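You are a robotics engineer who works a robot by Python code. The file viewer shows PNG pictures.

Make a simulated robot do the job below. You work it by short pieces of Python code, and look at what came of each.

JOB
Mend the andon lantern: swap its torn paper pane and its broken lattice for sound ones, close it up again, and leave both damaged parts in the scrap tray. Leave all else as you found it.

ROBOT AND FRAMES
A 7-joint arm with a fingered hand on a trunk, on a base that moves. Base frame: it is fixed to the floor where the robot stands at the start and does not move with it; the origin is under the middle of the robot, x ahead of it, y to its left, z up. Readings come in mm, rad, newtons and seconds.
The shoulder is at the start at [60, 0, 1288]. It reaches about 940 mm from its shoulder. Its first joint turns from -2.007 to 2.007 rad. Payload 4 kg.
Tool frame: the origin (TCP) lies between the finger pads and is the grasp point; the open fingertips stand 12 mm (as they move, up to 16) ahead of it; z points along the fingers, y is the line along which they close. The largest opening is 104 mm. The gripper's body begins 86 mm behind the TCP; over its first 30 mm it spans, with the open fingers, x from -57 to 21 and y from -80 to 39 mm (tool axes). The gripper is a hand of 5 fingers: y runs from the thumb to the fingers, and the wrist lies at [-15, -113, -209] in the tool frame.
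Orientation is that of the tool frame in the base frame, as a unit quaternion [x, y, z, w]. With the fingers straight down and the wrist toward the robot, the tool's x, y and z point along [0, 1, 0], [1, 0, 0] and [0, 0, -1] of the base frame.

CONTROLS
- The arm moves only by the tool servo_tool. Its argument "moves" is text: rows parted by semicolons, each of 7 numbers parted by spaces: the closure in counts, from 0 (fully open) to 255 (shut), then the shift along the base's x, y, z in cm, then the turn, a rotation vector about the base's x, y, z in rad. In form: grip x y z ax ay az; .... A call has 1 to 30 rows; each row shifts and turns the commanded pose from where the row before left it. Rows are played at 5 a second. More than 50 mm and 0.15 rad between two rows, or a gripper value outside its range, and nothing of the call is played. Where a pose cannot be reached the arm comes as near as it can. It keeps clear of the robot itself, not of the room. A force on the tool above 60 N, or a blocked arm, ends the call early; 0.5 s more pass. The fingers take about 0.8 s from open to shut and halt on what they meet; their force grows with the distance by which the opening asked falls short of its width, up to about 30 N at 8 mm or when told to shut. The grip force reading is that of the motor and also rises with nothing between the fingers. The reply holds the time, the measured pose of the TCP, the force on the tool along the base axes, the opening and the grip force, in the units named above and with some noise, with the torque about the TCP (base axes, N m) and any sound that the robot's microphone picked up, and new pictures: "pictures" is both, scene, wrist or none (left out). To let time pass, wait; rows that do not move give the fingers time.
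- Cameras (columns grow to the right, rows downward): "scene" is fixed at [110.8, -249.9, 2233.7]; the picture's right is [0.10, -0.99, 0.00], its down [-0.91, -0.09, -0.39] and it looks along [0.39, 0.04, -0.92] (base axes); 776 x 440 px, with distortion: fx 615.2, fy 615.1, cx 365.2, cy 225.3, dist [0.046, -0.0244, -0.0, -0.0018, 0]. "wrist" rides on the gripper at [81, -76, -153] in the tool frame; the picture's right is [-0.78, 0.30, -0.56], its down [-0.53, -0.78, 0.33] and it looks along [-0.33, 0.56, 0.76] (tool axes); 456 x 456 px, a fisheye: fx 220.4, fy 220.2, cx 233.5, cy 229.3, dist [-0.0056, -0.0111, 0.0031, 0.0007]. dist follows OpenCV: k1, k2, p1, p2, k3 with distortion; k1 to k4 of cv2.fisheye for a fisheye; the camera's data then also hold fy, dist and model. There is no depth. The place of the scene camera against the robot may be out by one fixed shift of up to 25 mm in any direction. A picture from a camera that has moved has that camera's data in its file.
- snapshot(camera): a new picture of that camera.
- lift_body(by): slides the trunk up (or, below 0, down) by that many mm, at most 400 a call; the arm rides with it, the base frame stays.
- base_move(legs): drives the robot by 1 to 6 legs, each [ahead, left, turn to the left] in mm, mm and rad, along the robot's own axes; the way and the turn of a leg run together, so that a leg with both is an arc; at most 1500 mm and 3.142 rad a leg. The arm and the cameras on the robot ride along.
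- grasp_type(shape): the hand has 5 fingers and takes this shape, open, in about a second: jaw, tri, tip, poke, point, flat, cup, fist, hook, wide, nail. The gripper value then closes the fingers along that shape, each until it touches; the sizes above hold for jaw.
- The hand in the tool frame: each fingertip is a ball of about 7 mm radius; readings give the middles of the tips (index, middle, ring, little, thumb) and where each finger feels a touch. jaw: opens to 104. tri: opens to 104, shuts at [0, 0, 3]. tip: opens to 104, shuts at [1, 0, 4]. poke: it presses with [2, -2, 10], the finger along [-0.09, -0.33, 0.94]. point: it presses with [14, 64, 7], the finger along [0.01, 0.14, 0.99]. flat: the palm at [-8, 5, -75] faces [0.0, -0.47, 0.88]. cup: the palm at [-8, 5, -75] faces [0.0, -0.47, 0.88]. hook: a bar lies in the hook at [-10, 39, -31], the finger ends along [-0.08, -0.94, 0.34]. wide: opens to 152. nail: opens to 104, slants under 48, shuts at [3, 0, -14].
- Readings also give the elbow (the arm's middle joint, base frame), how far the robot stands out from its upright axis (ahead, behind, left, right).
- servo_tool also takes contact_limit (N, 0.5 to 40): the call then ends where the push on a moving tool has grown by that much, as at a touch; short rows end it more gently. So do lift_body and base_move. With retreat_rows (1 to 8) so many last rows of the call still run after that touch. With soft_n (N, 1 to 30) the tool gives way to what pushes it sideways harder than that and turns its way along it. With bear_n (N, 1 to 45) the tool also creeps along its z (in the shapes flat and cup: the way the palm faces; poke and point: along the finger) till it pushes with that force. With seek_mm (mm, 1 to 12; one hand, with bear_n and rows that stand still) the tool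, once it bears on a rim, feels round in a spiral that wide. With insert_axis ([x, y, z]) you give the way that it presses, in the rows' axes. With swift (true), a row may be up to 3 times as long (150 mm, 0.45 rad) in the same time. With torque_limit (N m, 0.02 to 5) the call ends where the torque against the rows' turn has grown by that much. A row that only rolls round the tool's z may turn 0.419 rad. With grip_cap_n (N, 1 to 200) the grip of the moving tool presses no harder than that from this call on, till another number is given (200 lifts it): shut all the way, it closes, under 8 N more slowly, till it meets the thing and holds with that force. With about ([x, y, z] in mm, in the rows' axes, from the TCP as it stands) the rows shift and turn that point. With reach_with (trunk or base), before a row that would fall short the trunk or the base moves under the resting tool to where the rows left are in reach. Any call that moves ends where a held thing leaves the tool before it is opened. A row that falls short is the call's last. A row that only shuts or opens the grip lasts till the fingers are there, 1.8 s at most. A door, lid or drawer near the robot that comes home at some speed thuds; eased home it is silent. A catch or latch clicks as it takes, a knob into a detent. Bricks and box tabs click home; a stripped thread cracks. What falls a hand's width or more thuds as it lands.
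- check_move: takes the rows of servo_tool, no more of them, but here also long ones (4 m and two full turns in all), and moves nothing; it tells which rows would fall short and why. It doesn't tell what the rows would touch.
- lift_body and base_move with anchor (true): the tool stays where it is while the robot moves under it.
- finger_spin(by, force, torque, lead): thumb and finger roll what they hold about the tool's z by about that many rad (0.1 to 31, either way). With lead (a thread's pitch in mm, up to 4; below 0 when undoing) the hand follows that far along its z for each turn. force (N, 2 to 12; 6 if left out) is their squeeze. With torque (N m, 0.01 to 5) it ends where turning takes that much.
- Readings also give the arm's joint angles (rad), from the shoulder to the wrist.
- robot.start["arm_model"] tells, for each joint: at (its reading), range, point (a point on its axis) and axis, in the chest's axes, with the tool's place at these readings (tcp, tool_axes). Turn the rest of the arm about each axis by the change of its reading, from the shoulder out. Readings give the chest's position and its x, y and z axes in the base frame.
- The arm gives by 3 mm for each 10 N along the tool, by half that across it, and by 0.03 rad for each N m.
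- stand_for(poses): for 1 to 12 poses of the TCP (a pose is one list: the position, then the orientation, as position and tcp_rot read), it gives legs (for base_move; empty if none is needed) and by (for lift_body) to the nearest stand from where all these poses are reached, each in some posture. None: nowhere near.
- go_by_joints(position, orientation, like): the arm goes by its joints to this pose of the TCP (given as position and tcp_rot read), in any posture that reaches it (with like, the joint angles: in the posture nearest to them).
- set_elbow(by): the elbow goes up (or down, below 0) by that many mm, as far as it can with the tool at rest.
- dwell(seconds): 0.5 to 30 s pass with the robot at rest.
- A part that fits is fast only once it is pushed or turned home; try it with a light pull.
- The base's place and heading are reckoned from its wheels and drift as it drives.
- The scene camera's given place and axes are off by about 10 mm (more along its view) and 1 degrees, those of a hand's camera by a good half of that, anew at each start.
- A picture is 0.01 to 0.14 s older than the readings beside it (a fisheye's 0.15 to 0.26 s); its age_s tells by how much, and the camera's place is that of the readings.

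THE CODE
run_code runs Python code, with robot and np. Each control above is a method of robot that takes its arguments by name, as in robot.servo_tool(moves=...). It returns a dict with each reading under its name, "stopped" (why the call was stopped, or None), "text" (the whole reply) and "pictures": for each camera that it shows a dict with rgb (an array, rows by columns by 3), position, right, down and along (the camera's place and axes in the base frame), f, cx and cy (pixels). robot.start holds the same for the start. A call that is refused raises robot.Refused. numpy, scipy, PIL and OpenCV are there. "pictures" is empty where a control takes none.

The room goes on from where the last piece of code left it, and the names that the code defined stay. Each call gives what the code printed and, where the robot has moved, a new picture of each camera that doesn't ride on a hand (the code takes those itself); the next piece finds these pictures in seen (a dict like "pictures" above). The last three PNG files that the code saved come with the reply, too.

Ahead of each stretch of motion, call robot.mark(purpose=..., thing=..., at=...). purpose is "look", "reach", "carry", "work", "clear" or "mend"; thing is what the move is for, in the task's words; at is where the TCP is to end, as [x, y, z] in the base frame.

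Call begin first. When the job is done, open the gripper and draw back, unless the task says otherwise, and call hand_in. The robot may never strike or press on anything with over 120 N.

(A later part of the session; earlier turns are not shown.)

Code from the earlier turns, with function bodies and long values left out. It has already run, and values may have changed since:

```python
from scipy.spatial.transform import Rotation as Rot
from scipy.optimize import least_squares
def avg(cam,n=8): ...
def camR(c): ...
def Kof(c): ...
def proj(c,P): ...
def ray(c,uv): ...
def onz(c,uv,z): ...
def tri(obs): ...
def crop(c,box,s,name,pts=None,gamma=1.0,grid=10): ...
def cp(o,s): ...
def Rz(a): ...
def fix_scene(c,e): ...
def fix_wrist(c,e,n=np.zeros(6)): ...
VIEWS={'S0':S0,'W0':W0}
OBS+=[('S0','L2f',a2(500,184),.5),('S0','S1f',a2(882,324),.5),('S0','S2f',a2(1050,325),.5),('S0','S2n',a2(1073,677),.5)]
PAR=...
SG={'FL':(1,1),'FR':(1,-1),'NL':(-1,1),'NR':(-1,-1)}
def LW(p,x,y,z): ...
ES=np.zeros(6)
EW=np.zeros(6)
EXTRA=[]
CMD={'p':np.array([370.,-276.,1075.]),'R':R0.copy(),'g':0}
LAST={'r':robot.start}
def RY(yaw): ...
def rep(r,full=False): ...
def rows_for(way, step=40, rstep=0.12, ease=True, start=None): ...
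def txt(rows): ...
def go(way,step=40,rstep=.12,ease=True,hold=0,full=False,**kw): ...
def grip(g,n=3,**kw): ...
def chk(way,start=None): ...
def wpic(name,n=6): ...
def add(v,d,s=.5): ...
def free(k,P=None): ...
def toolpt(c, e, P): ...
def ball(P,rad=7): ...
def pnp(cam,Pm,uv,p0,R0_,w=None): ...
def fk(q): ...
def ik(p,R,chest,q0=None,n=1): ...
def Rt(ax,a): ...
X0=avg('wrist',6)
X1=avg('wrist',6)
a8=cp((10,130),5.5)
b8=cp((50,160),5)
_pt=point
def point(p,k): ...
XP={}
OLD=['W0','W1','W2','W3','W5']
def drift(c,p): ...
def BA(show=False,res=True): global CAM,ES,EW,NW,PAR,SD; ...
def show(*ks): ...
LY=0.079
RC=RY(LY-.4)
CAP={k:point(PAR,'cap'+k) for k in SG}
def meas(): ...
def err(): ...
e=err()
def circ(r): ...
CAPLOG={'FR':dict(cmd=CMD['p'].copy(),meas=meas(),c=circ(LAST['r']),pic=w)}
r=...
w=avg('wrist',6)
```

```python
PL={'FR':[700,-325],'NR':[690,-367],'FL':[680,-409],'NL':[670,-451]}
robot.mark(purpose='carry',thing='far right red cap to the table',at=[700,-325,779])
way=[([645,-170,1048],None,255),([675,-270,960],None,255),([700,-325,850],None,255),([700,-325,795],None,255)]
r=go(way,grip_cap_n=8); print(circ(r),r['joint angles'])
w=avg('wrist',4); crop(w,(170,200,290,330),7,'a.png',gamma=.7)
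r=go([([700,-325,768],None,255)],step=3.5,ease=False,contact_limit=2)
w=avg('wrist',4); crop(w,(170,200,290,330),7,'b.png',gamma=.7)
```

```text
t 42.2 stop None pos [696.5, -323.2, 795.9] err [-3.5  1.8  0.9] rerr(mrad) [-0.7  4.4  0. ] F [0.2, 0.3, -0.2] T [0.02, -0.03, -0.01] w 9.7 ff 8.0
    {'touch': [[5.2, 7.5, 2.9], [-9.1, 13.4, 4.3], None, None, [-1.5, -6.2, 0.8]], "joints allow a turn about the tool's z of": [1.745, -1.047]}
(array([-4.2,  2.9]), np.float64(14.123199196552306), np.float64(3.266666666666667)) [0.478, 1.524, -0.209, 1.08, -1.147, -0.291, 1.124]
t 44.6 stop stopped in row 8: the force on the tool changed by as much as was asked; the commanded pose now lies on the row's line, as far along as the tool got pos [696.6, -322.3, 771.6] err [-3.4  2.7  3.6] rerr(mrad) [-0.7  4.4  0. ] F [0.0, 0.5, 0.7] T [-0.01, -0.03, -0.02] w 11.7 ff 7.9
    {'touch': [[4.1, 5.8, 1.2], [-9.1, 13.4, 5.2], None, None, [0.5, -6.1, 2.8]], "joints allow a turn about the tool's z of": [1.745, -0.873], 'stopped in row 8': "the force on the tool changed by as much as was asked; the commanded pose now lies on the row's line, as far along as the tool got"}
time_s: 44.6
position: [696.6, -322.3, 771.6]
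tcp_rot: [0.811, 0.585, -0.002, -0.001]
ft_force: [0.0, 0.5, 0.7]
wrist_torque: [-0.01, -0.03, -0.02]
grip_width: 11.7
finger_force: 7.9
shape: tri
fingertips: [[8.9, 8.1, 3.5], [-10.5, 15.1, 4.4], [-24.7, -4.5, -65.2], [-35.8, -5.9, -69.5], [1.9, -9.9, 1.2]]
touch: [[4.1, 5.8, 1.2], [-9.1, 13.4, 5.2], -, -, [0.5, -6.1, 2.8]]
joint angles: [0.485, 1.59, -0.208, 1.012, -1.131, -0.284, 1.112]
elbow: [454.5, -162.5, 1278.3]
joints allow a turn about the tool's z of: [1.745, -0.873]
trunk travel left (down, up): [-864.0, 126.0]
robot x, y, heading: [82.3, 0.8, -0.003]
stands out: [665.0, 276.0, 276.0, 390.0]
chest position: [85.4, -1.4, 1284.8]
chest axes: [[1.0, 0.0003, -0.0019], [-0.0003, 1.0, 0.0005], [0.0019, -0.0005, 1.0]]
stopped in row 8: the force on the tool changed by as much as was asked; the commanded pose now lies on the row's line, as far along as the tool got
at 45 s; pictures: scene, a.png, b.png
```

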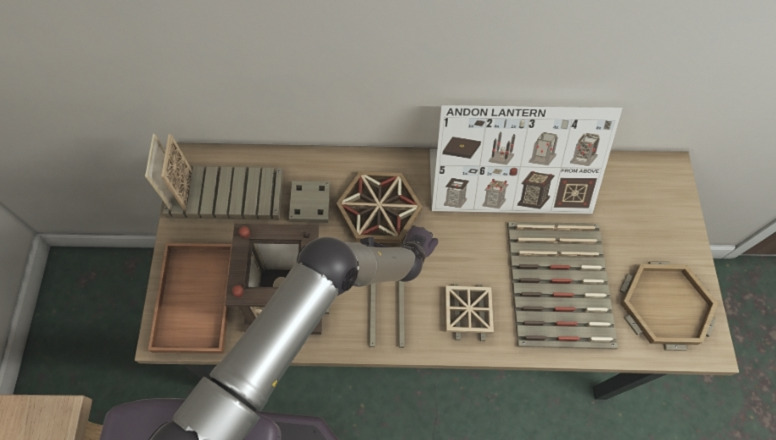

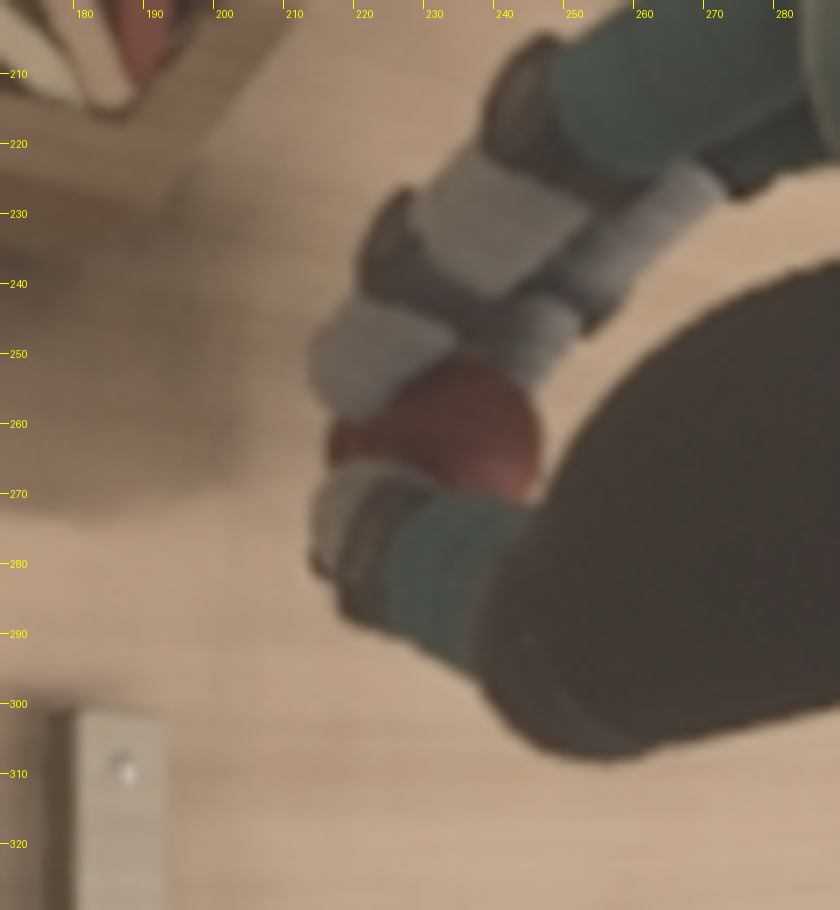

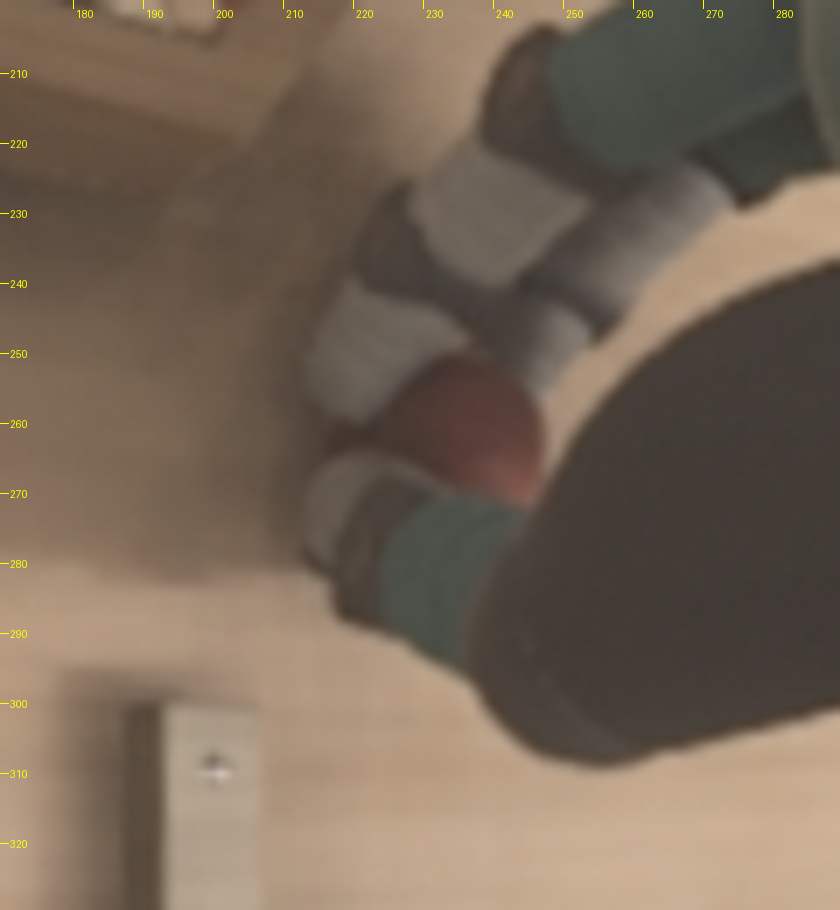

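```python
def go(way,step=40,rstep=.12,ease=True,hold=0,full=False,**kw):
    p0=CMD['p'].copy(); Rs=CMD['R'].copy()
    rows,end=rows_for(way,step,rstep,ease)
    rows+=[(end['g'],np.zeros(3),np.zeros(3))]*hold
    r=robot.servo_tool(moves=txt(rows),**kw); CMD.update(end)
    if r['stopped']:
        import re
        m=re.search(r'row (\d+)',r['stopped']); i=int(m.group(1))-1 if m else len(rows)-1
        a=p0+10*sum([x[1] for x in rows[:i]],np.zeros(3)); d=rows[i][1]*10
        R=Rs
        for x in rows[:i]: R=Rot.from_rotvec(x[2]).as_matrix()@R
        t=(np.array(r['position'])-a)@d/max(d@d,1e-9)
        CMD['p']=a+t*d; CMD['R']=Rot.from_rotvec(rows[i][2]*np.clip(t,0,1)).as_matrix()@R; CMD['g']=rows[i][0]
    rep(r,full); return r
def rep(r,full=False):
    LAST['r']=r
    R=Rot.from_quat(r['tcp_rot']).as_matrix()
    print('t',r['time_s'],'STOP '+r['stopped'][:70] if r['stopped'] else '','pos',r['position'],'err',np.array(r['position'])-CMD['p'],'rerr',1000*Rot.from_matrix(R@CMD['R'].T).as_rotvec(),'F',r['ft_force'],'T',r['wrist_torque'],'w',r['grip_width'],'ff',r['finger_force'])
    ex={k:v for k,v in r.items() if k not in robot.start and not k.startswith(('joints allow','stopped in'))}
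    if ex: print('   ',ex)
    if full: print(r['text'])
CMD['p']=np.array([700,-325,771.6])
CAPLOG['FR']['put']=meas()
robot.mark(purpose='clear',thing='far right red cap on the table',at=[700,-325,815])
r=grip(165,n=1)
r=go([([700,-325,815],None,150)],step=20,ease=False)
w=avg('wrist',4); crop(w,(150,200,290,340),6,'a.png',gamma=.7); CAPLOG['FR']['putpic']=w
robot.mark(purpose='reach',thing='near right red cap',at=[492,-94,1013])
r=go([([660,-295,930],None,150),([560,-200,1050],None,150),([500,-105,1060],None,150),([493.5,-94,1040],None,150)],hold=1)
X3=avg('wrist',6); crop(X3,(120,120,300,330),6,'b.png',gamma=.7,pts=proj(fix_wrist(X3,EW),[CAP['NR'],CAP['NL'],LW(PAR,66.2,-66.2,999)]))
```

```text
t 46.0  pos [696.5, -322.1, 771.5] err [-3.5  2.9 -0.1] rerr [-0.7  4.4  0. ] F [0.1, 0.4, -0.2] T [0.01, 0.02, -0.02] w 37.2 ff 0.1
    {'mean force': [0.18, 0.07, 0.44]}
   tips [[8.9, 25.2, 4.1], [-8.8, 26.1, 3.9], [-24.9, -6.8, -55.7], [-35.8, -7.5, -62.1], [0.1, -25.9, 1.9]]
t 47.1  pos [698.0, -325.0, 815.1] err [-2.   0.   0.1] rerr [-0.7  4.4  0. ] F [0.3, 0.0, 0.5] T [0.01, 0.02, 0.0] w 42.3 ff 0.0
t 50.8  pos [491.3, -91.4, 1041.5] err [-2.2  2.6  1.5] rerr [-3.5  4.9  0. ] F [0.6, 0.0, 0.2] T [0.01, -0.01, -0.03] w 42.3 ff 0.0
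at 51 s; pictures: scene, a.png, b.png
```

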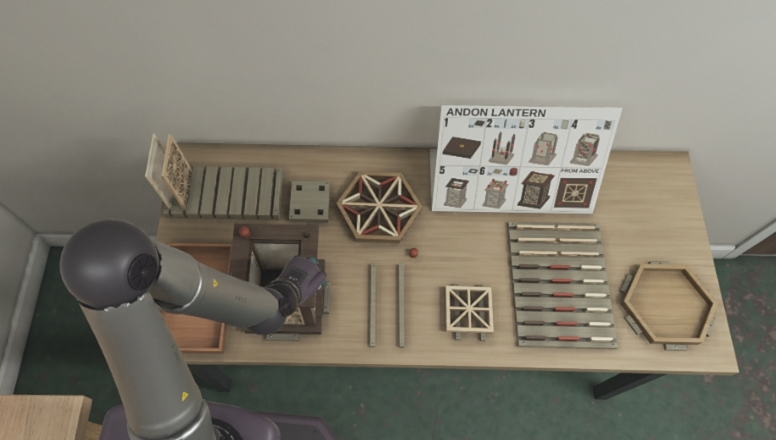

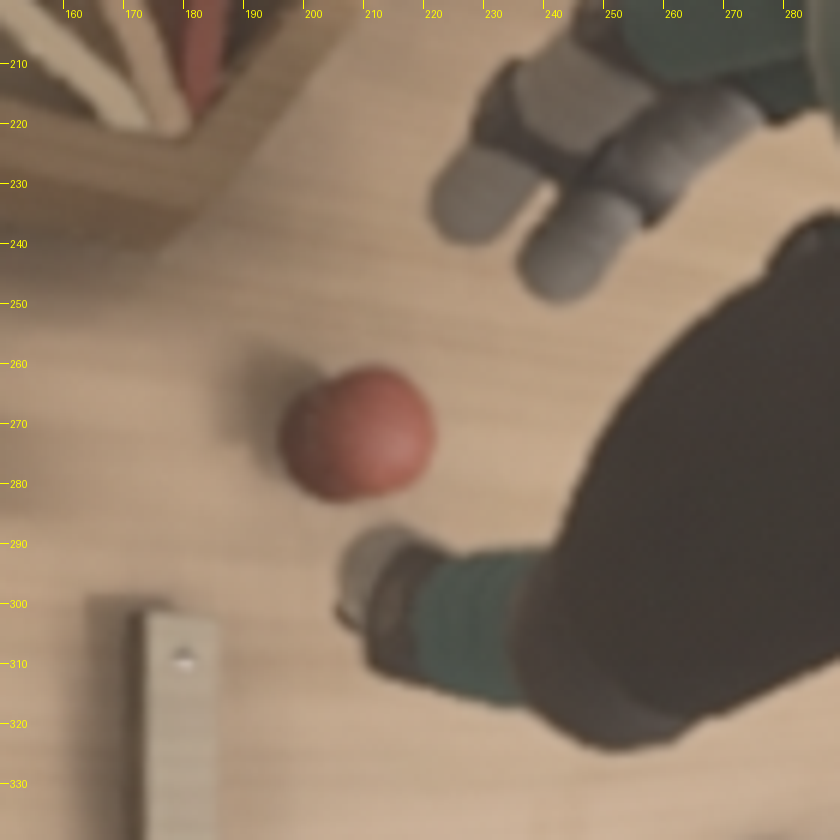

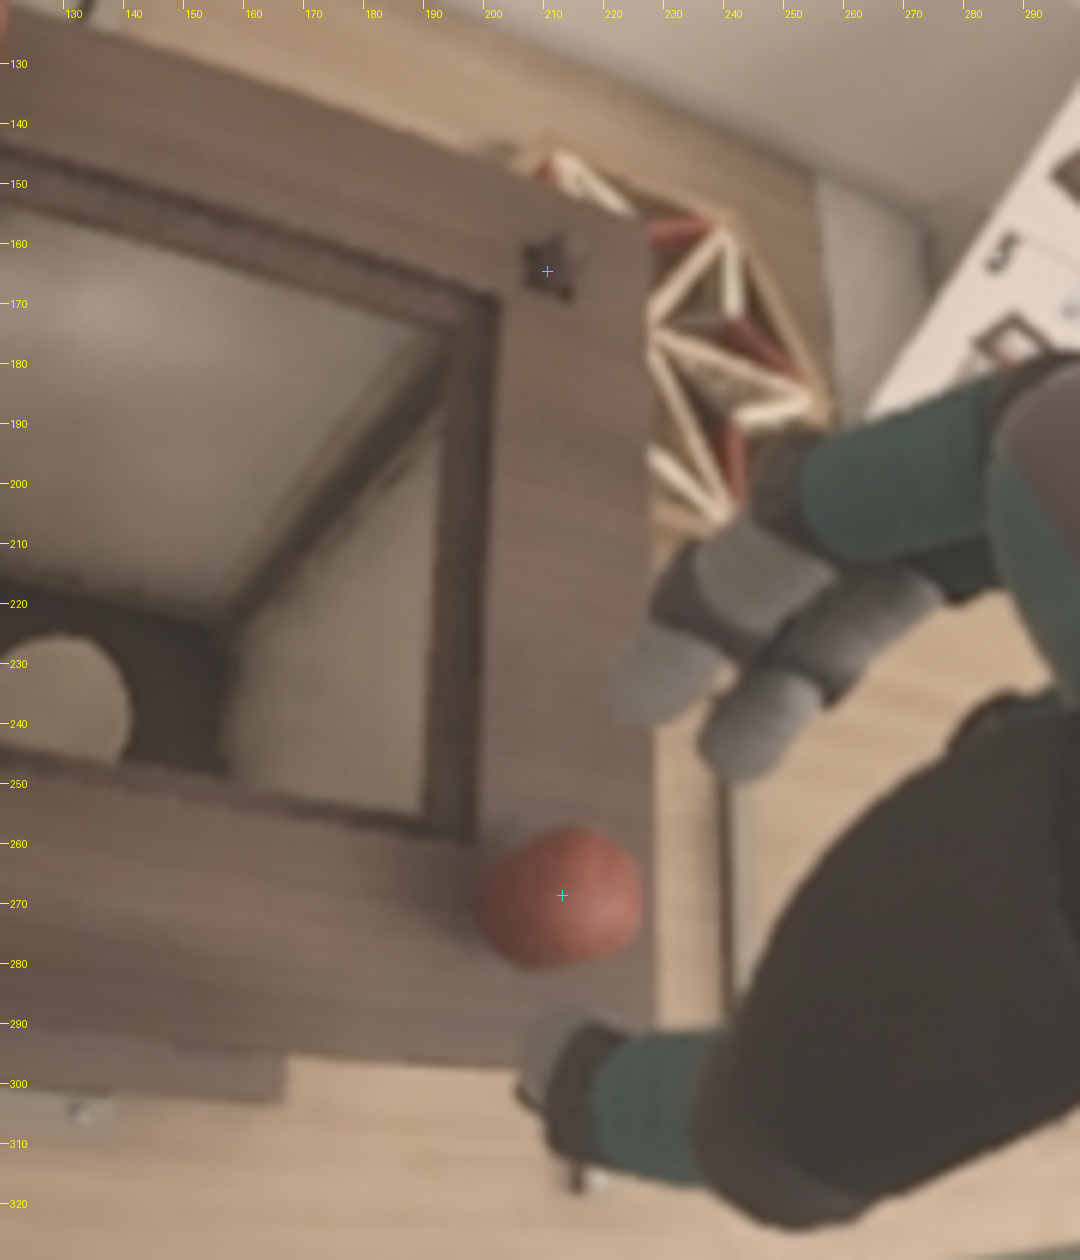

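```python
def take_cap(k,tgt):
    e=err(); 
    r=go([(np.r_[np.array(tgt)-e[:2]*.8,1023],RC,150)],step=12,ease=False)
    e=err()
    r=go([(np.r_[np.array(tgt)-e[:2],1012.3],None,150)],step=6,ease=False,contact_limit=4)
    assert not r['stopped']
    r=grip(255,n=1,grip_cap_n=12)
    c=circ(r); Rm=Rot.from_quat(r['tcp_rot']).as_matrix(); P=meas()+Rm@np.r_[c[0],0]
    w=avg('wrist',4)
    CAPLOG[k]=dict(cmd=CMD['p'].copy(),meas=meas(),c=c,pic=w,P=P); print(c,'cap by fingers',P,'by eye',CAP[k])
    robot.mark(purpose='carry',thing='red cap to the table',at=PL[k]+[772])
    r=go([(CMD['p']+[0,0,9],None,255)],step=3,ease=False,contact_limit=9)
    assert not r['stopped']
    r=go([(CMD['p']+[0,0,30],None,255)],step=15,ease=False); print(circ(r))
    w2=avg('wrist',4); CAPLOG[k]['pic2']=w2
    crop(w,(170,200,290,330),6,'a.png',gamma=.7);crop(w2,(170,200,290,330),6,'b.png',gamma=.7)
take_cap('NR',[490.8,-94.4])
```

```text
t 51.7  pos [489.2, -94.7, 1023.2] err [-3.4  1.8  0.2] rerr [-0.7  4.4  0. ] F [0.3, -0.5, 0.1] T [0.0, 0.01, -0.02] w 42.3 ff 0.1
t 52.6  pos [491.9, -95.4, 1012.3] err [-2.3  0.8  0. ] rerr [-0.7  4.4  0. ] F [0.0, 0.4, -1.1] T [0.02, -0.01, 0.0] w 42.3 ff 0.0
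t 54.5  pos [491.5, -95.4, 1012.2] err [-2.7  0.8 -0.1] rerr [-0.7  4.4  0. ] F [-0.5, -0.4, -0.1] T [0.0, -0.03, 0.02] w 13.3 ff 10.7
    {'mean force': [0.04, -0.05, 0.12], 'touch': [[5.9, 10.9, 4.1], [-4.8, 8.7, 3.3], None, None, [-0.7, -10.5, 2.2]]}
   tips [[8.6, 15.0, 3.9], [-9.4, 12.1, 3.9], [-25.3, -7.0, -57.5], [-35.4, -7.9, -64.5], [-0.2, -14.8, 3.2]]
(array([1.6, 0.9]), np.float64(15.76277370820856), np.float64(3.6666666666666665)) cap by fingers [ 492.8  -94.1 1012.2] by eye [ 492.2  -92.2 1009.8]
t 55.8  pos [490.1, -93.3, 1020.0] err [-4.1  2.9 -1.3] rerr [-1.9  6.   0. ] F [-0.2, 0.2, 0.2] T [0.0, 0.0, 0.0] w 13.3 ff 8.0
    {'touch': [[4.7, 11.2, 4.1], [-5.5, 8.7, 4.0], None, None, [0.2, -10.4, 1.8]], 'heard': 'pop'}
t 56.8  pos [491.7, -95.3, 1051.1] err [-2.5  0.9 -0.2] rerr [-1.9  6.   0. ] F [0.5, -0.8, 0.9] T [-0.05, 0.0, -0.01] w 13.4 ff 8.3
    {'touch': [[5.1, 11.2, 3.7], [-6.5, 7.4, 4.4], None, None, [0.0, -9.7, 2.4]]}
(array([0.4, 0.6]), np.float64(15.382652611337804), np.float64(3.8333333333333335))
at 57 s; pictures: scene, a.png, b.png
```

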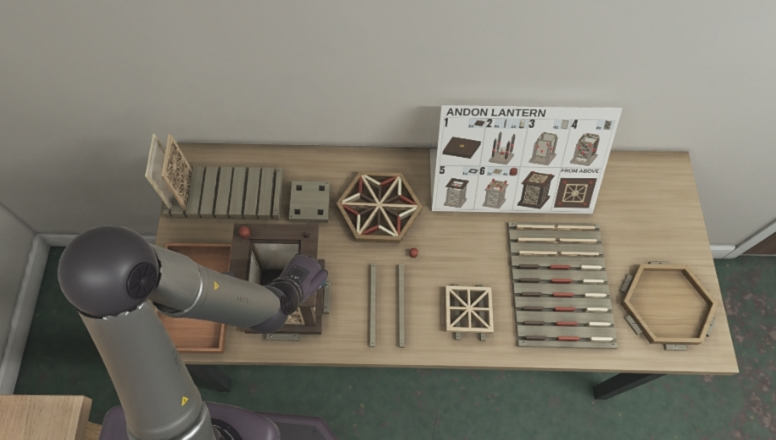

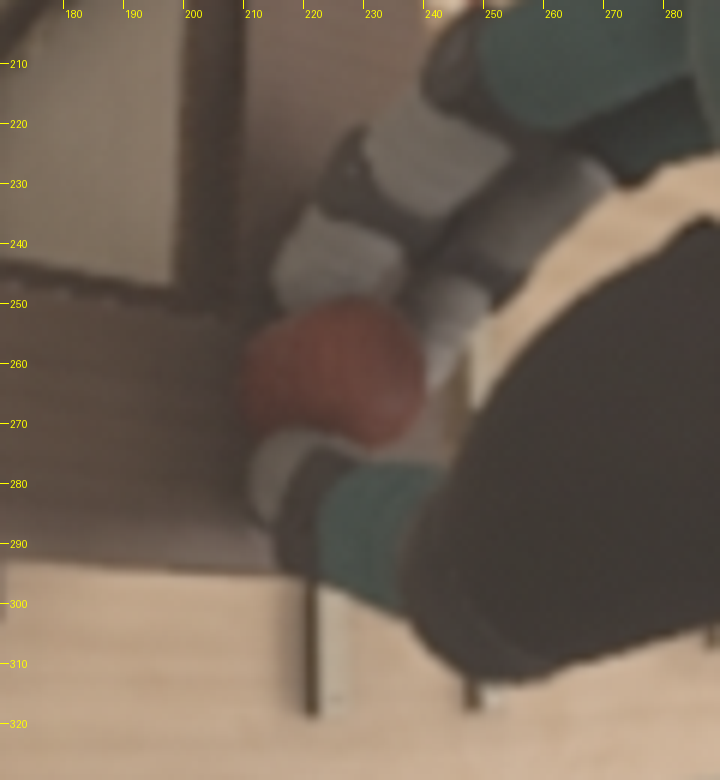

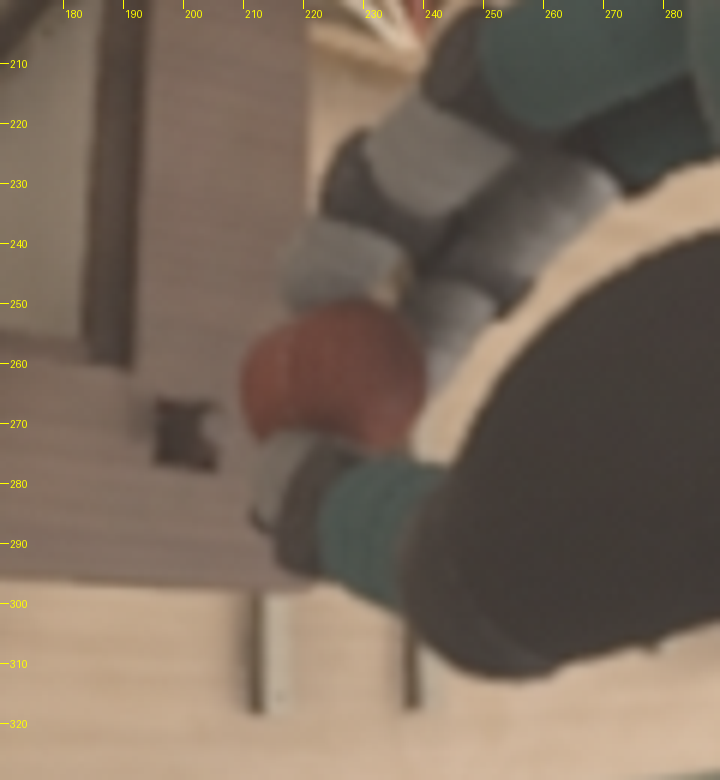

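```python
def put_cap(k,via):
    x,y=PL[k]
    r=go([(v,None,255) for v in via]+[([x-3,y+6,835],None,255),([x,y,783],None,255)],grip_cap_n=8)
    r=go([([x,y,765],None,255)],step=3,ease=False,contact_limit=1.8)
    assert r['stopped']
    CAPLOG[k]['put']=meas(); CAPLOG[k]['putcmd']=CMD['p'].copy(); CAPLOG[k]['putc']=circ(r)
    robot.mark(purpose='clear',thing='red cap on the table',at=[x,y,815])
    r=grip(165,n=1)
    r=go([([x,y,815],None,150)],step=22,ease=False)
    w=avg('wrist',4); crop(w,(150,180,290,340),5,'a.png',gamma=.7); CAPLOG[k]['putpic']=w
put_cap('NR',[[545,-190,1048],[640,-310,940]])
robot.mark(purpose='reach',thing='far left red cap',at=[613,48,1012])
r=go([([670,-310,930],None,150),([635,-190,1050],None,150),([617,20,1062],None,150),([615,46.5,1042],None,150)],hold=1)
X4=avg('wrist',6); crop(X4,(0,0,456,456),2.5,'b.png',gamma=.8,grid=50,pts=proj(fix_wrist(X4,EW),[CAP['FL'],CAP['NL'],LW(PAR,66.2,-66.2,999)]))
```

```text
t 61.0  pos [686.1, -366.3, 783.1] err [-3.9  0.7  0.1] rerr [-0.7  4.4  0. ] F [0.1, -0.7, -0.4] T [-0.03, 0.01, 0.01] w 13.4 ff 7.7
    {'touch': [[5.3, 11.9, 4.0], [-5.8, 7.3, 3.4], None, None, [0.2, -9.6, 1.9]]}
t 62.7 STOP stopped in row 6: the force on the tool changed by as much as was aske pos [687.3, -366.4, 772.7] err [-2.7  0.6  0. ] rerr [-0.7  4.4  0. ] F [0.1, 0.0, 0.4] T [0.02, 0.01, 0.0] w 13.3 ff 7.8
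    {'touch': [[5.2, 10.8, 4.0], [-6.4, 7.6, 3.9], None, None, [-0.8, -9.6, 3.3]]}
t 64.3  pos [687.4, -366.3, 772.7] err [-2.6  0.7  0. ] rerr [-0.7  4.4  0. ] F [-0.3, 0.6, -0.6] T [-0.01, 0.04, -0.01] w 37.1 ff 0.0
    {'mean force': [0.01, -0.27, 0.08]}
   tips [[9.2, 26.1, 3.8], [-8.1, 25.8, 3.7], [-24.5, -6.9, -56.5], [-35.5, -6.6, -62.9], [1.1, -27.0, 2.8]]
t 65.3  pos [687.0, -365.2, 815.7] err [-3.   1.8  0.7] rerr [-0.7  4.4 -2.8] F [-0.5, -0.4, 0.4] T [0.02, 0.01, 0.01] w 41.8 ff 0.1
t 70.0  pos [611.6, 48.7, 1043.2] err [-3.4  2.2  1.2] rerr [-2.3  3.2  0. ] F [-0.8, -0.3, 0.1] T [0.01, 0.0, -0.01] w 41.8 ff 0.1
at 70 s; pictures: scene, a.png, b.png
```

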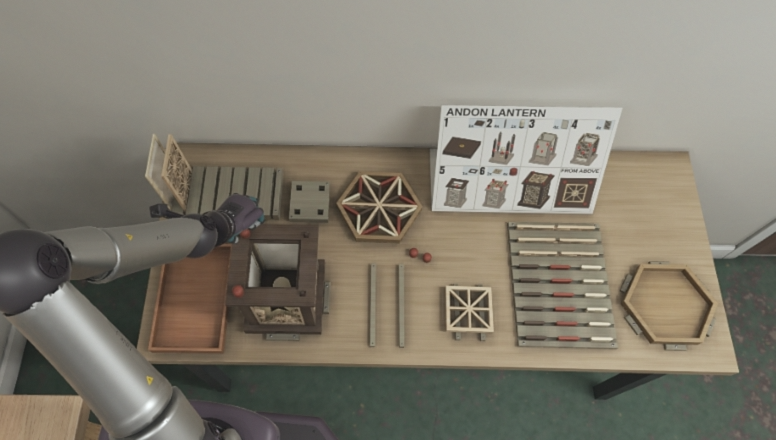

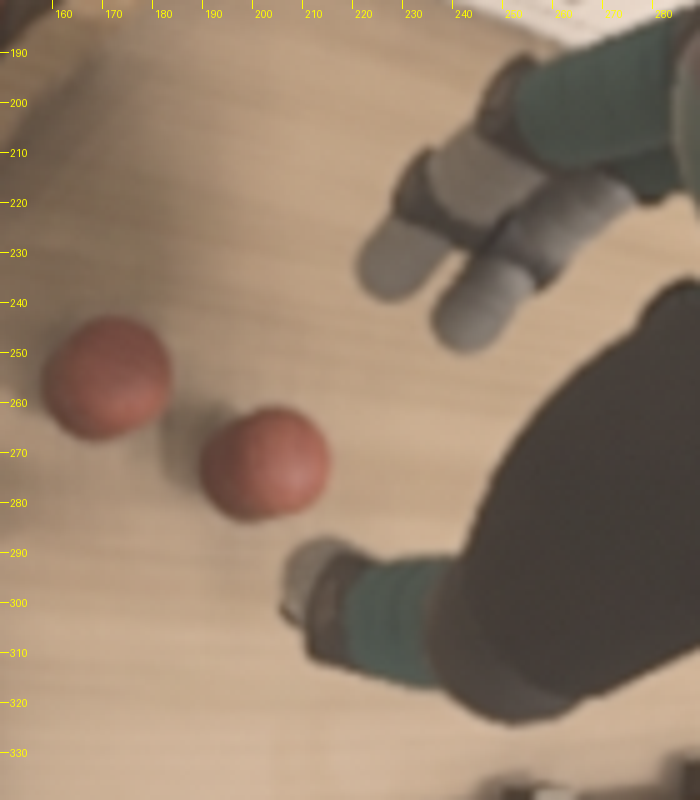

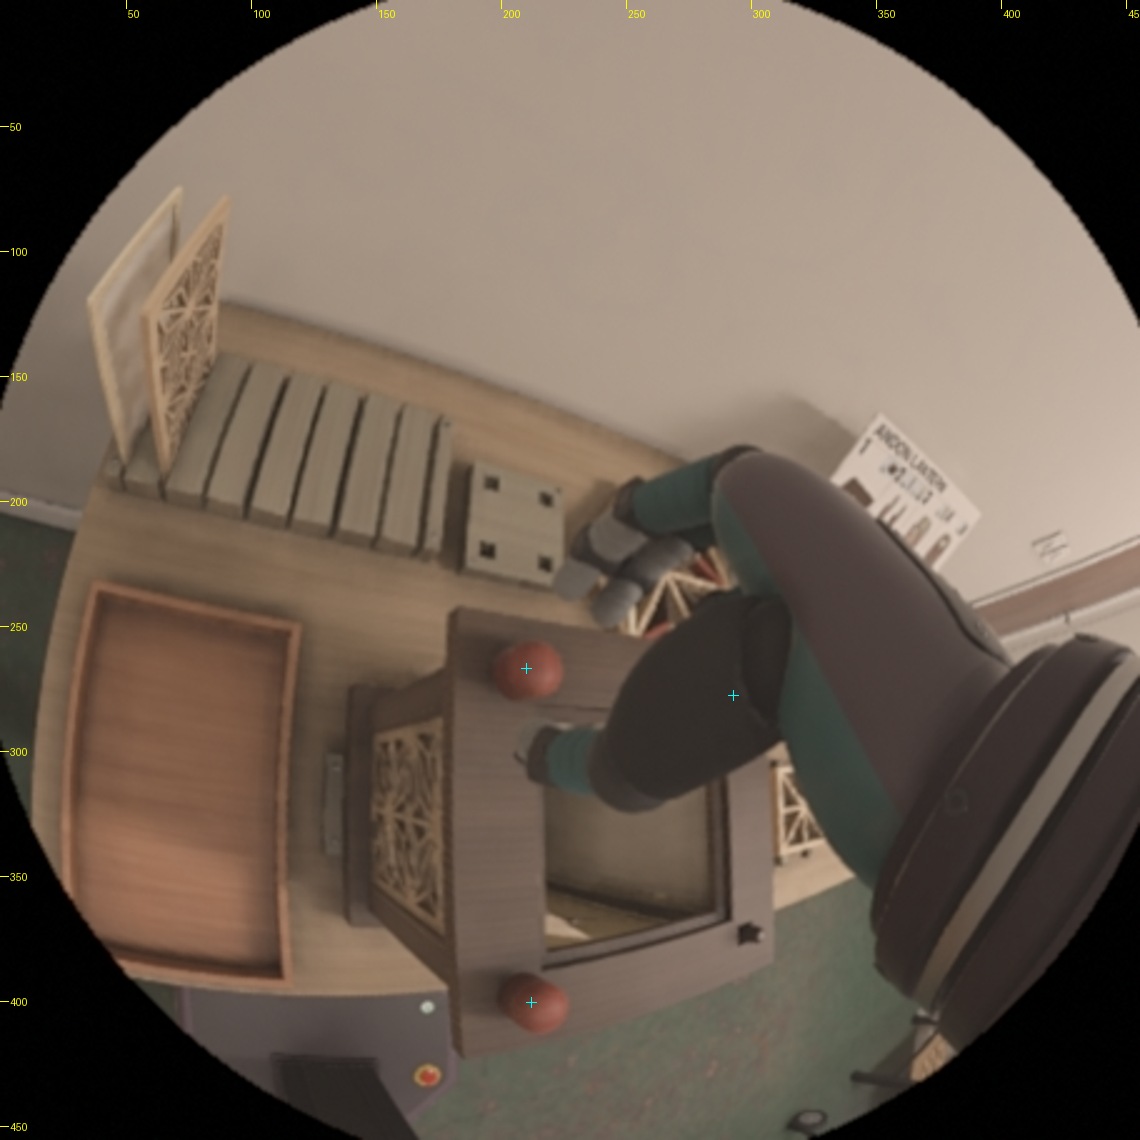

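```python
take_cap('FL',CAP['FL'][:2]+[-1.0,-2.2])
put_cap('FL',[[635,-170,1050],[665,-330,945]])
robot.mark(purpose='reach',thing='near left red cap',at=[481,38,1012])
r=go([([640,-335,930],None,150),([570,-190,1050],None,150),([495,15,1060],None,150),([483.5,36,1042],None,150)],hold=1)
X5=avg('wrist',6); crop(X5,(100,100,330,380),4.5,'b.png',gamma=.7,pts=proj(fix_wrist(X5,EW),[CAP['NL'],LW(PAR,66.2,66.2,999)]))
```

```text
t 70.8  pos [611.5, 48.1, 1021.9] err [-3.9  1.8 -1.1] rerr [-2.3  3.2  0. ] F [-0.5, 0.7, -0.2] T [-0.03, 0.0, 0.0] w 41.8 ff 0.1
t 71.8  pos [612.8, 47.8, 1012.1] err [-3.8  1.5 -0.2] rerr [-2.3  3.2 -2.8] F [-0.1, 0.0, 1.0] T [-0.02, -0.04, -0.02] w 41.8 ff 0.1
    {'touch': [None, [-12.6, 26.6, 12.4], None, None, None]}
t 72.8  pos [612.9, 47.7, 1012.1] err [-3.7  1.4 -0.2] rerr [-6.3  5.3  0. ] F [-0.3, 0.1, -0.1] T [0.01, -0.02, 0.01] w 17.6 ff 0.0
    {'mean force': [0.43, -0.03, 0.54], 'touch': [[4.8, 16.3, 9.5], None, None, None, None]}
   tips [[9.0, 15.6, 3.5], [-9.1, 14.5, 4.4], [-24.5, -6.9, -56.5], [-36.1, -7.9, -62.0], [0.3, -17.8, 3.5]]
(array([ 0.9, -0.1]), np.float64(17.69341115145922), np.float64(3.8000000000000003)) cap by fingers [ 613.1   48.6 1012.1] by eye [ 613.7   50.3 1009.8]
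t 74.0  pos [613.0, 48.0, 1020.4] err [-3.6  1.7 -0.9] rerr [-6.3  5.3  0. ] F [-0.3, 0.4, 0.2] T [0.03, -0.03, -0.01] w 12.2 ff 11.9
    {'touch': [[6.3, 9.3, 4.8], [-5.3, 9.1, 4.0], None, None, [0.5, -9.8, 1.4]], 'heard': 'pop'}
t 75.0  pos [611.7, 48.3, 1050.8] err [-4.9  2.  -0.5] rerr [-6.3  5.3  0. ] F [0.3, 0.9, -0.9] T [0.02, -0.02, 0.03] w 11.7 ff 12.2
    {'touch': [[6.1, 9.7, 3.9], [-5.8, 8.7, 4.3], None, None, [0.1, -10.4, 1.8]]}
(array([1. , 0.1]), np.float64(15.329200418981012), np.float64(3.633333333333333))
t 79.8  pos [676.7, -409.3, 784.1] err [-3.3 -0.3  1.1] rerr [-3.5  4.9  0. ] F [0.2, 0.3, 0.0] T [0.02, 0.02, 0.0] w 11.8 ff 8.1
    {'touch': [[5.7, 9.9, 4.9], [-5.5, 8.8, 4.0], None, None, [0.5, -10.1, 2.3]]}
t 81.4 STOP stopped in row 6: the force on the tool changed by as much as was aske pos [679.1, -409.1, 772.2] err [-0.9 -0.1  0. ] rerr [-3.5  4.9  0. ] F [0.4, -0.3, 0.8] T [-0.01, -0.03, 0.04] w 11.7 ff 7.3
    {'touch': [[6.3, 10.5, 5.2], [-5.2, 8.6, 3.0], None, None, [-0.3, -10.3, 2.7]]}
t 83.1  pos [677.5, -408.3, 772.7] err [-2.5  0.7  0.5] rerr [-3.5  4.9  0. ] F [0.1, -0.4, 0.8] T [-0.04, -0.01, -0.05] w 37.9 ff 0.1
    {'mean force': [-0.01, -0.14, 0.43], 'touch': [[12.9, 25.6, 11.2], None, None, None, None]}
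   tips [[9.1, 25.1, 3.2], [-9.2, 25.8, 3.8], [-25.1, -8.0, -55.9], [-36.4, -8.7, -62.2], [-0.6, -25.8, 2.6]]
t 84.1  pos [678.9, -407.7, 815.0] err [-1.1  1.3  0. ] rerr [-5.1  3.7  0. ] F [-0.1, 0.7, 0.0] T [-0.01, 0.01, -0.01] w 42.4 ff 0.1
t 88.6  pos [480.4, 39.4, 1042.6] err [-3.1  3.4  0.6] rerr [-5.1  3.7  0. ] F [0.2, 0.2, -0.2] T [-0.01, 0.01, -0.02] w 42.4 ff 0.0
at 89 s; pictures: scene, a.png, b.png
```

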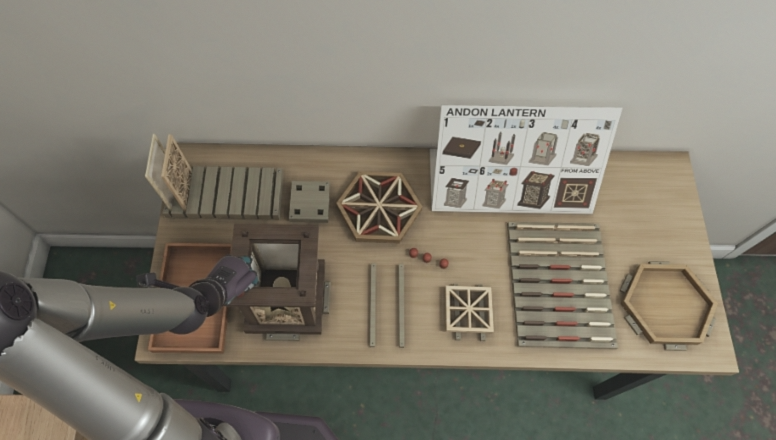

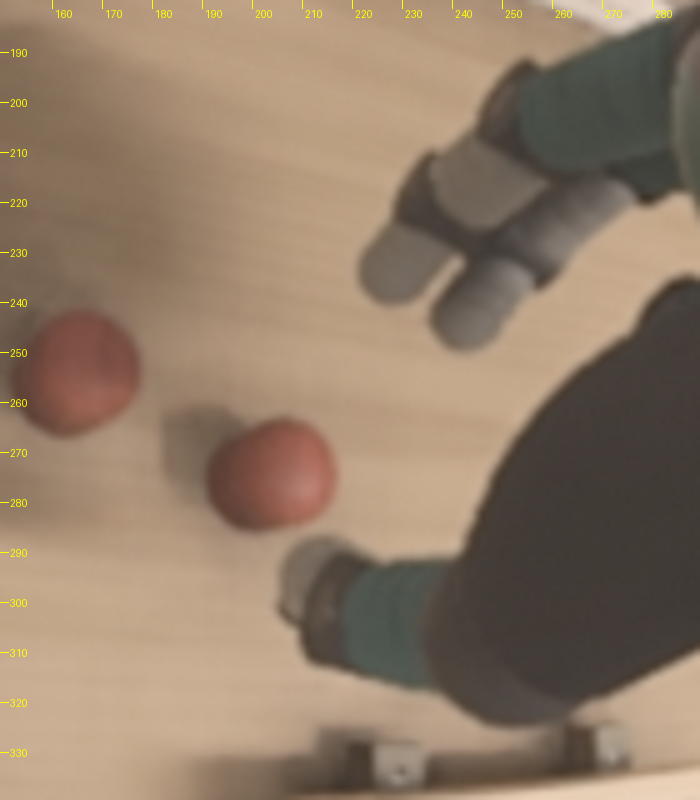

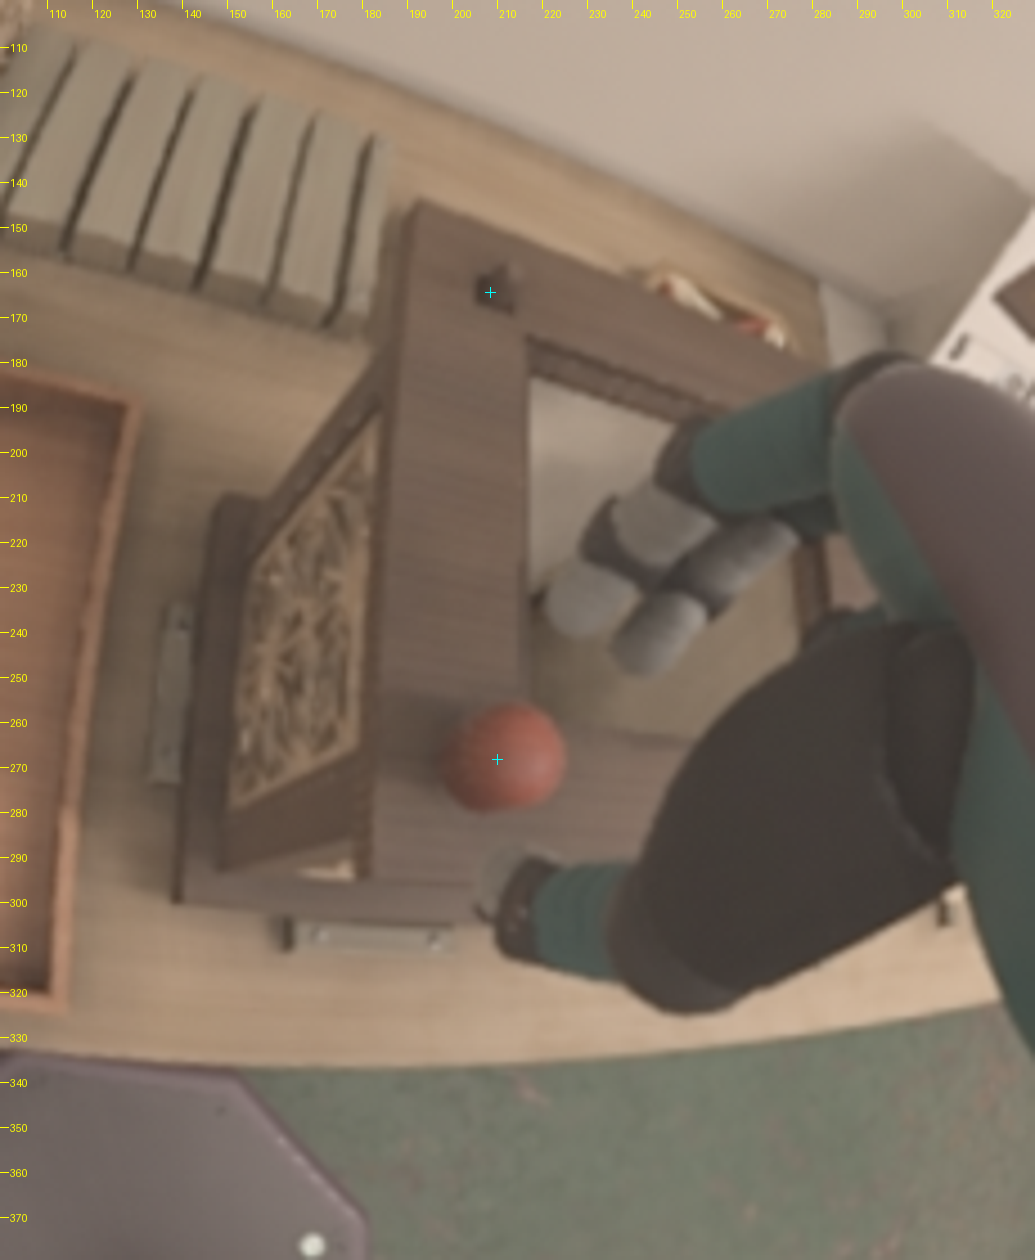

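```python
def take_cap(k,tgt):
    e=err(); 
    r=go([(np.r_[np.array(tgt)-e[:2]*.8,1023],RC,150)],step=12,ease=False)
    e=err()
    r=go([(np.r_[np.array(tgt)-e[:2],1013],None,150)],step=6,ease=False,contact_limit=4)
    assert not r['stopped']
    r=grip(255,n=2,grip_cap_n=12)
    c=circ(r); Rm=Rot.from_quat(r['tcp_rot']).as_matrix(); P=meas()+Rm@np.r_[c[0],0]
    w=avg('wrist',4)
    CAPLOG[k]=dict(cmd=CMD['p'].copy(),meas=meas(),c=c,pic=w,P=P); print(c,'cap by fingers',P,'by eye',CAP[k])
    robot.mark(purpose='carry',thing='red cap to the table',at=PL[k]+[772])
    r=go([(CMD['p']+[0,0,9],None,255)],step=3,ease=False,contact_limit=9)
    assert not r['stopped']
    r=go([(CMD['p']+[0,0,30],None,255)],step=15,ease=False); print(circ(r))
    w2=avg('wrist',4); CAPLOG[k]['pic2']=w2
take_cap('NL',CAP['NL'][:2]+[-1.0,-3.0])
put_cap('NL',[[555,-190,1050],[645,-370,945]])
robot.mark(purpose='reach',thing='near bar of the top frame',at=[482,-29,997])
r=go([([625,-365,930],None,130),([540,-190,1050],RY(LY-.2),110),([490,-50,1058],RY(LY),100),([484,-31,1038],None,100)],hold=1); print(r['fingertips'])
X6=avg('wrist',6); crop(X6,(60,100,330,380),4.5,'b.png',gamma=.7,pts=proj(fix_wrist(X6,EW),[point(PAR,a+k) for k in SG for a in('reb','top')]))
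```

```text
t 89.4  pos [480.2, 35.8, 1024.1] err [-3.   1.7  1.1] rerr [-6.3  5.3  0. ] F [0.3, -0.8, 0.5] T [0.0, -0.01, 0.0] w 42.4 ff 0.1
t 90.3  pos [480.2, 37.8, 1013.8] err [-3.5  2.8  0.8] rerr [-6.3  5.3  0. ] F [0.1, 0.3, -0.6] T [0.01, -0.01, -0.03] w 42.4 ff 0.0
t 92.5  pos [480.2, 37.8, 1013.3] err [-3.5  2.8  0.3] rerr [-6.3  5.3  0. ] F [-0.1, -0.1, -0.4] T [0.01, -0.05, 0.0] w 14.4 ff 8.0
    {'mean force': [0.24, 0.05, -0.02], 'touch': [[6.1, 9.2, 3.8], [-5.7, 7.9, 3.1], None, None, [0.4, -10.8, 1.5]]}
   tips [[8.7, 13.3, 4.2], [-9.2, 11.7, 3.3], [-24.8, -7.0, -61.4], [-36.0, -6.7, -66.5], [0.3, -16.6, 3.0]]
(array([ 0.9, -0.6]), np.float64(15.966577570106622), np.float64(3.5)) cap by fingers [ 479.9   38.9 1013.3] by eye [ 481.7   39.8 1009.8]
t 93.6  pos [479.8, 36.5, 1022.0] err [-3.9  1.5  0. ] rerr [-5.1  3.7  0. ] F [0.0, 0.4, -0.7] T [-0.01, -0.02, 0.01] w 14.3 ff 8.4
    {'touch': [[5.9, 9.1, 4.1], [-6.3, 8.2, 3.2], None, None, [1.6, -11.8, 0.8]], 'heard': 'pop'}
t 94.5  pos [480.5, 37.6, 1053.0] err [-3.2  2.6  1. ] rerr [-6.3  5.3  0. ] F [-0.9, -0.2, 0.4] T [0.03, -0.01, -0.01] w 14.3 ff 8.1
    {'touch': [[6.3, 9.3, 4.6], [-6.5, 8.0, 3.1], None, None, [0.6, -11.2, 0.1]]}
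(array([ 0.9, -0. ]), np.float64(15.472905125796688), np.float64(3.5))
t 99.7  pos [666.7, -450.5, 782.3] err [-3.3  0.5 -0.7] rerr [-3.5  4.9  0. ] F [0.3, 0.0, 0.0] T [0.0, 0.01, 0.02] w 14.2 ff 5.7
    {'touch': [[5.1, 8.9, 3.5], [-5.1, 7.9, 3.4], None, None, [1.0, -10.9, 1.1]]}
t 101.4 STOP stopped in row 6: the force on the tool changed by as much as was aske pos [666.3, -450.5, 773.1] err [-3.7  0.5  0. ] rerr [-5.1  3.7  0. ] F [-0.3, 0.5, 1.2] T [0.0, 0.01, 0.02] w 14.9 ff 6.7
    {'touch': [[4.9, 9.5, 3.9], [-4.7, 8.8, 3.4], None, None, [1.0, -11.5, 1.4]]}
t 103.0  pos [666.2, -450.6, 773.0] err [-3.8  0.4 -0.1] rerr [-3.5  4.9  0. ] F [0.0, 0.1, -0.3] T [-0.04, -0.02, 0.01] w 38.4 ff 0.1
    {'mean force': [0.13, -0.05, 0.06]}
   tips [[8.9, 25.1, 4.1], [-8.2, 25.4, 4.0], [-24.4, -6.9, -55.3], [-34.9, -8.7, -62.2], [0.5, -26.7, 1.5]]
t 103.9  pos [667.5, -450.2, 814.4] err [-2.5  0.8 -0.6] rerr [-5.1  3.7  0. ] F [-1.1, -0.5, 0.8] T [-0.03, 0.02, -0.01] w 43.2 ff 0.1
t 108.5  pos [478.2, -27.5, 1038.0] err [-5.8  3.5  0. ] rerr [-3.   5.5 -1.2] F [0.1, 0.1, 0.0] T [-0.01, 0.02, 0.0] w 61.5 ff 0.2
[[8.9, 38.8, 3.5], [-8.4, 39.2, 4.0], [-24.4, -6.9, -55.3], [-34.9, -8.7, -62.2], [0.4, -40.0, 3.7]]
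at 109 s; pictures: scene, a.png, b.png
```

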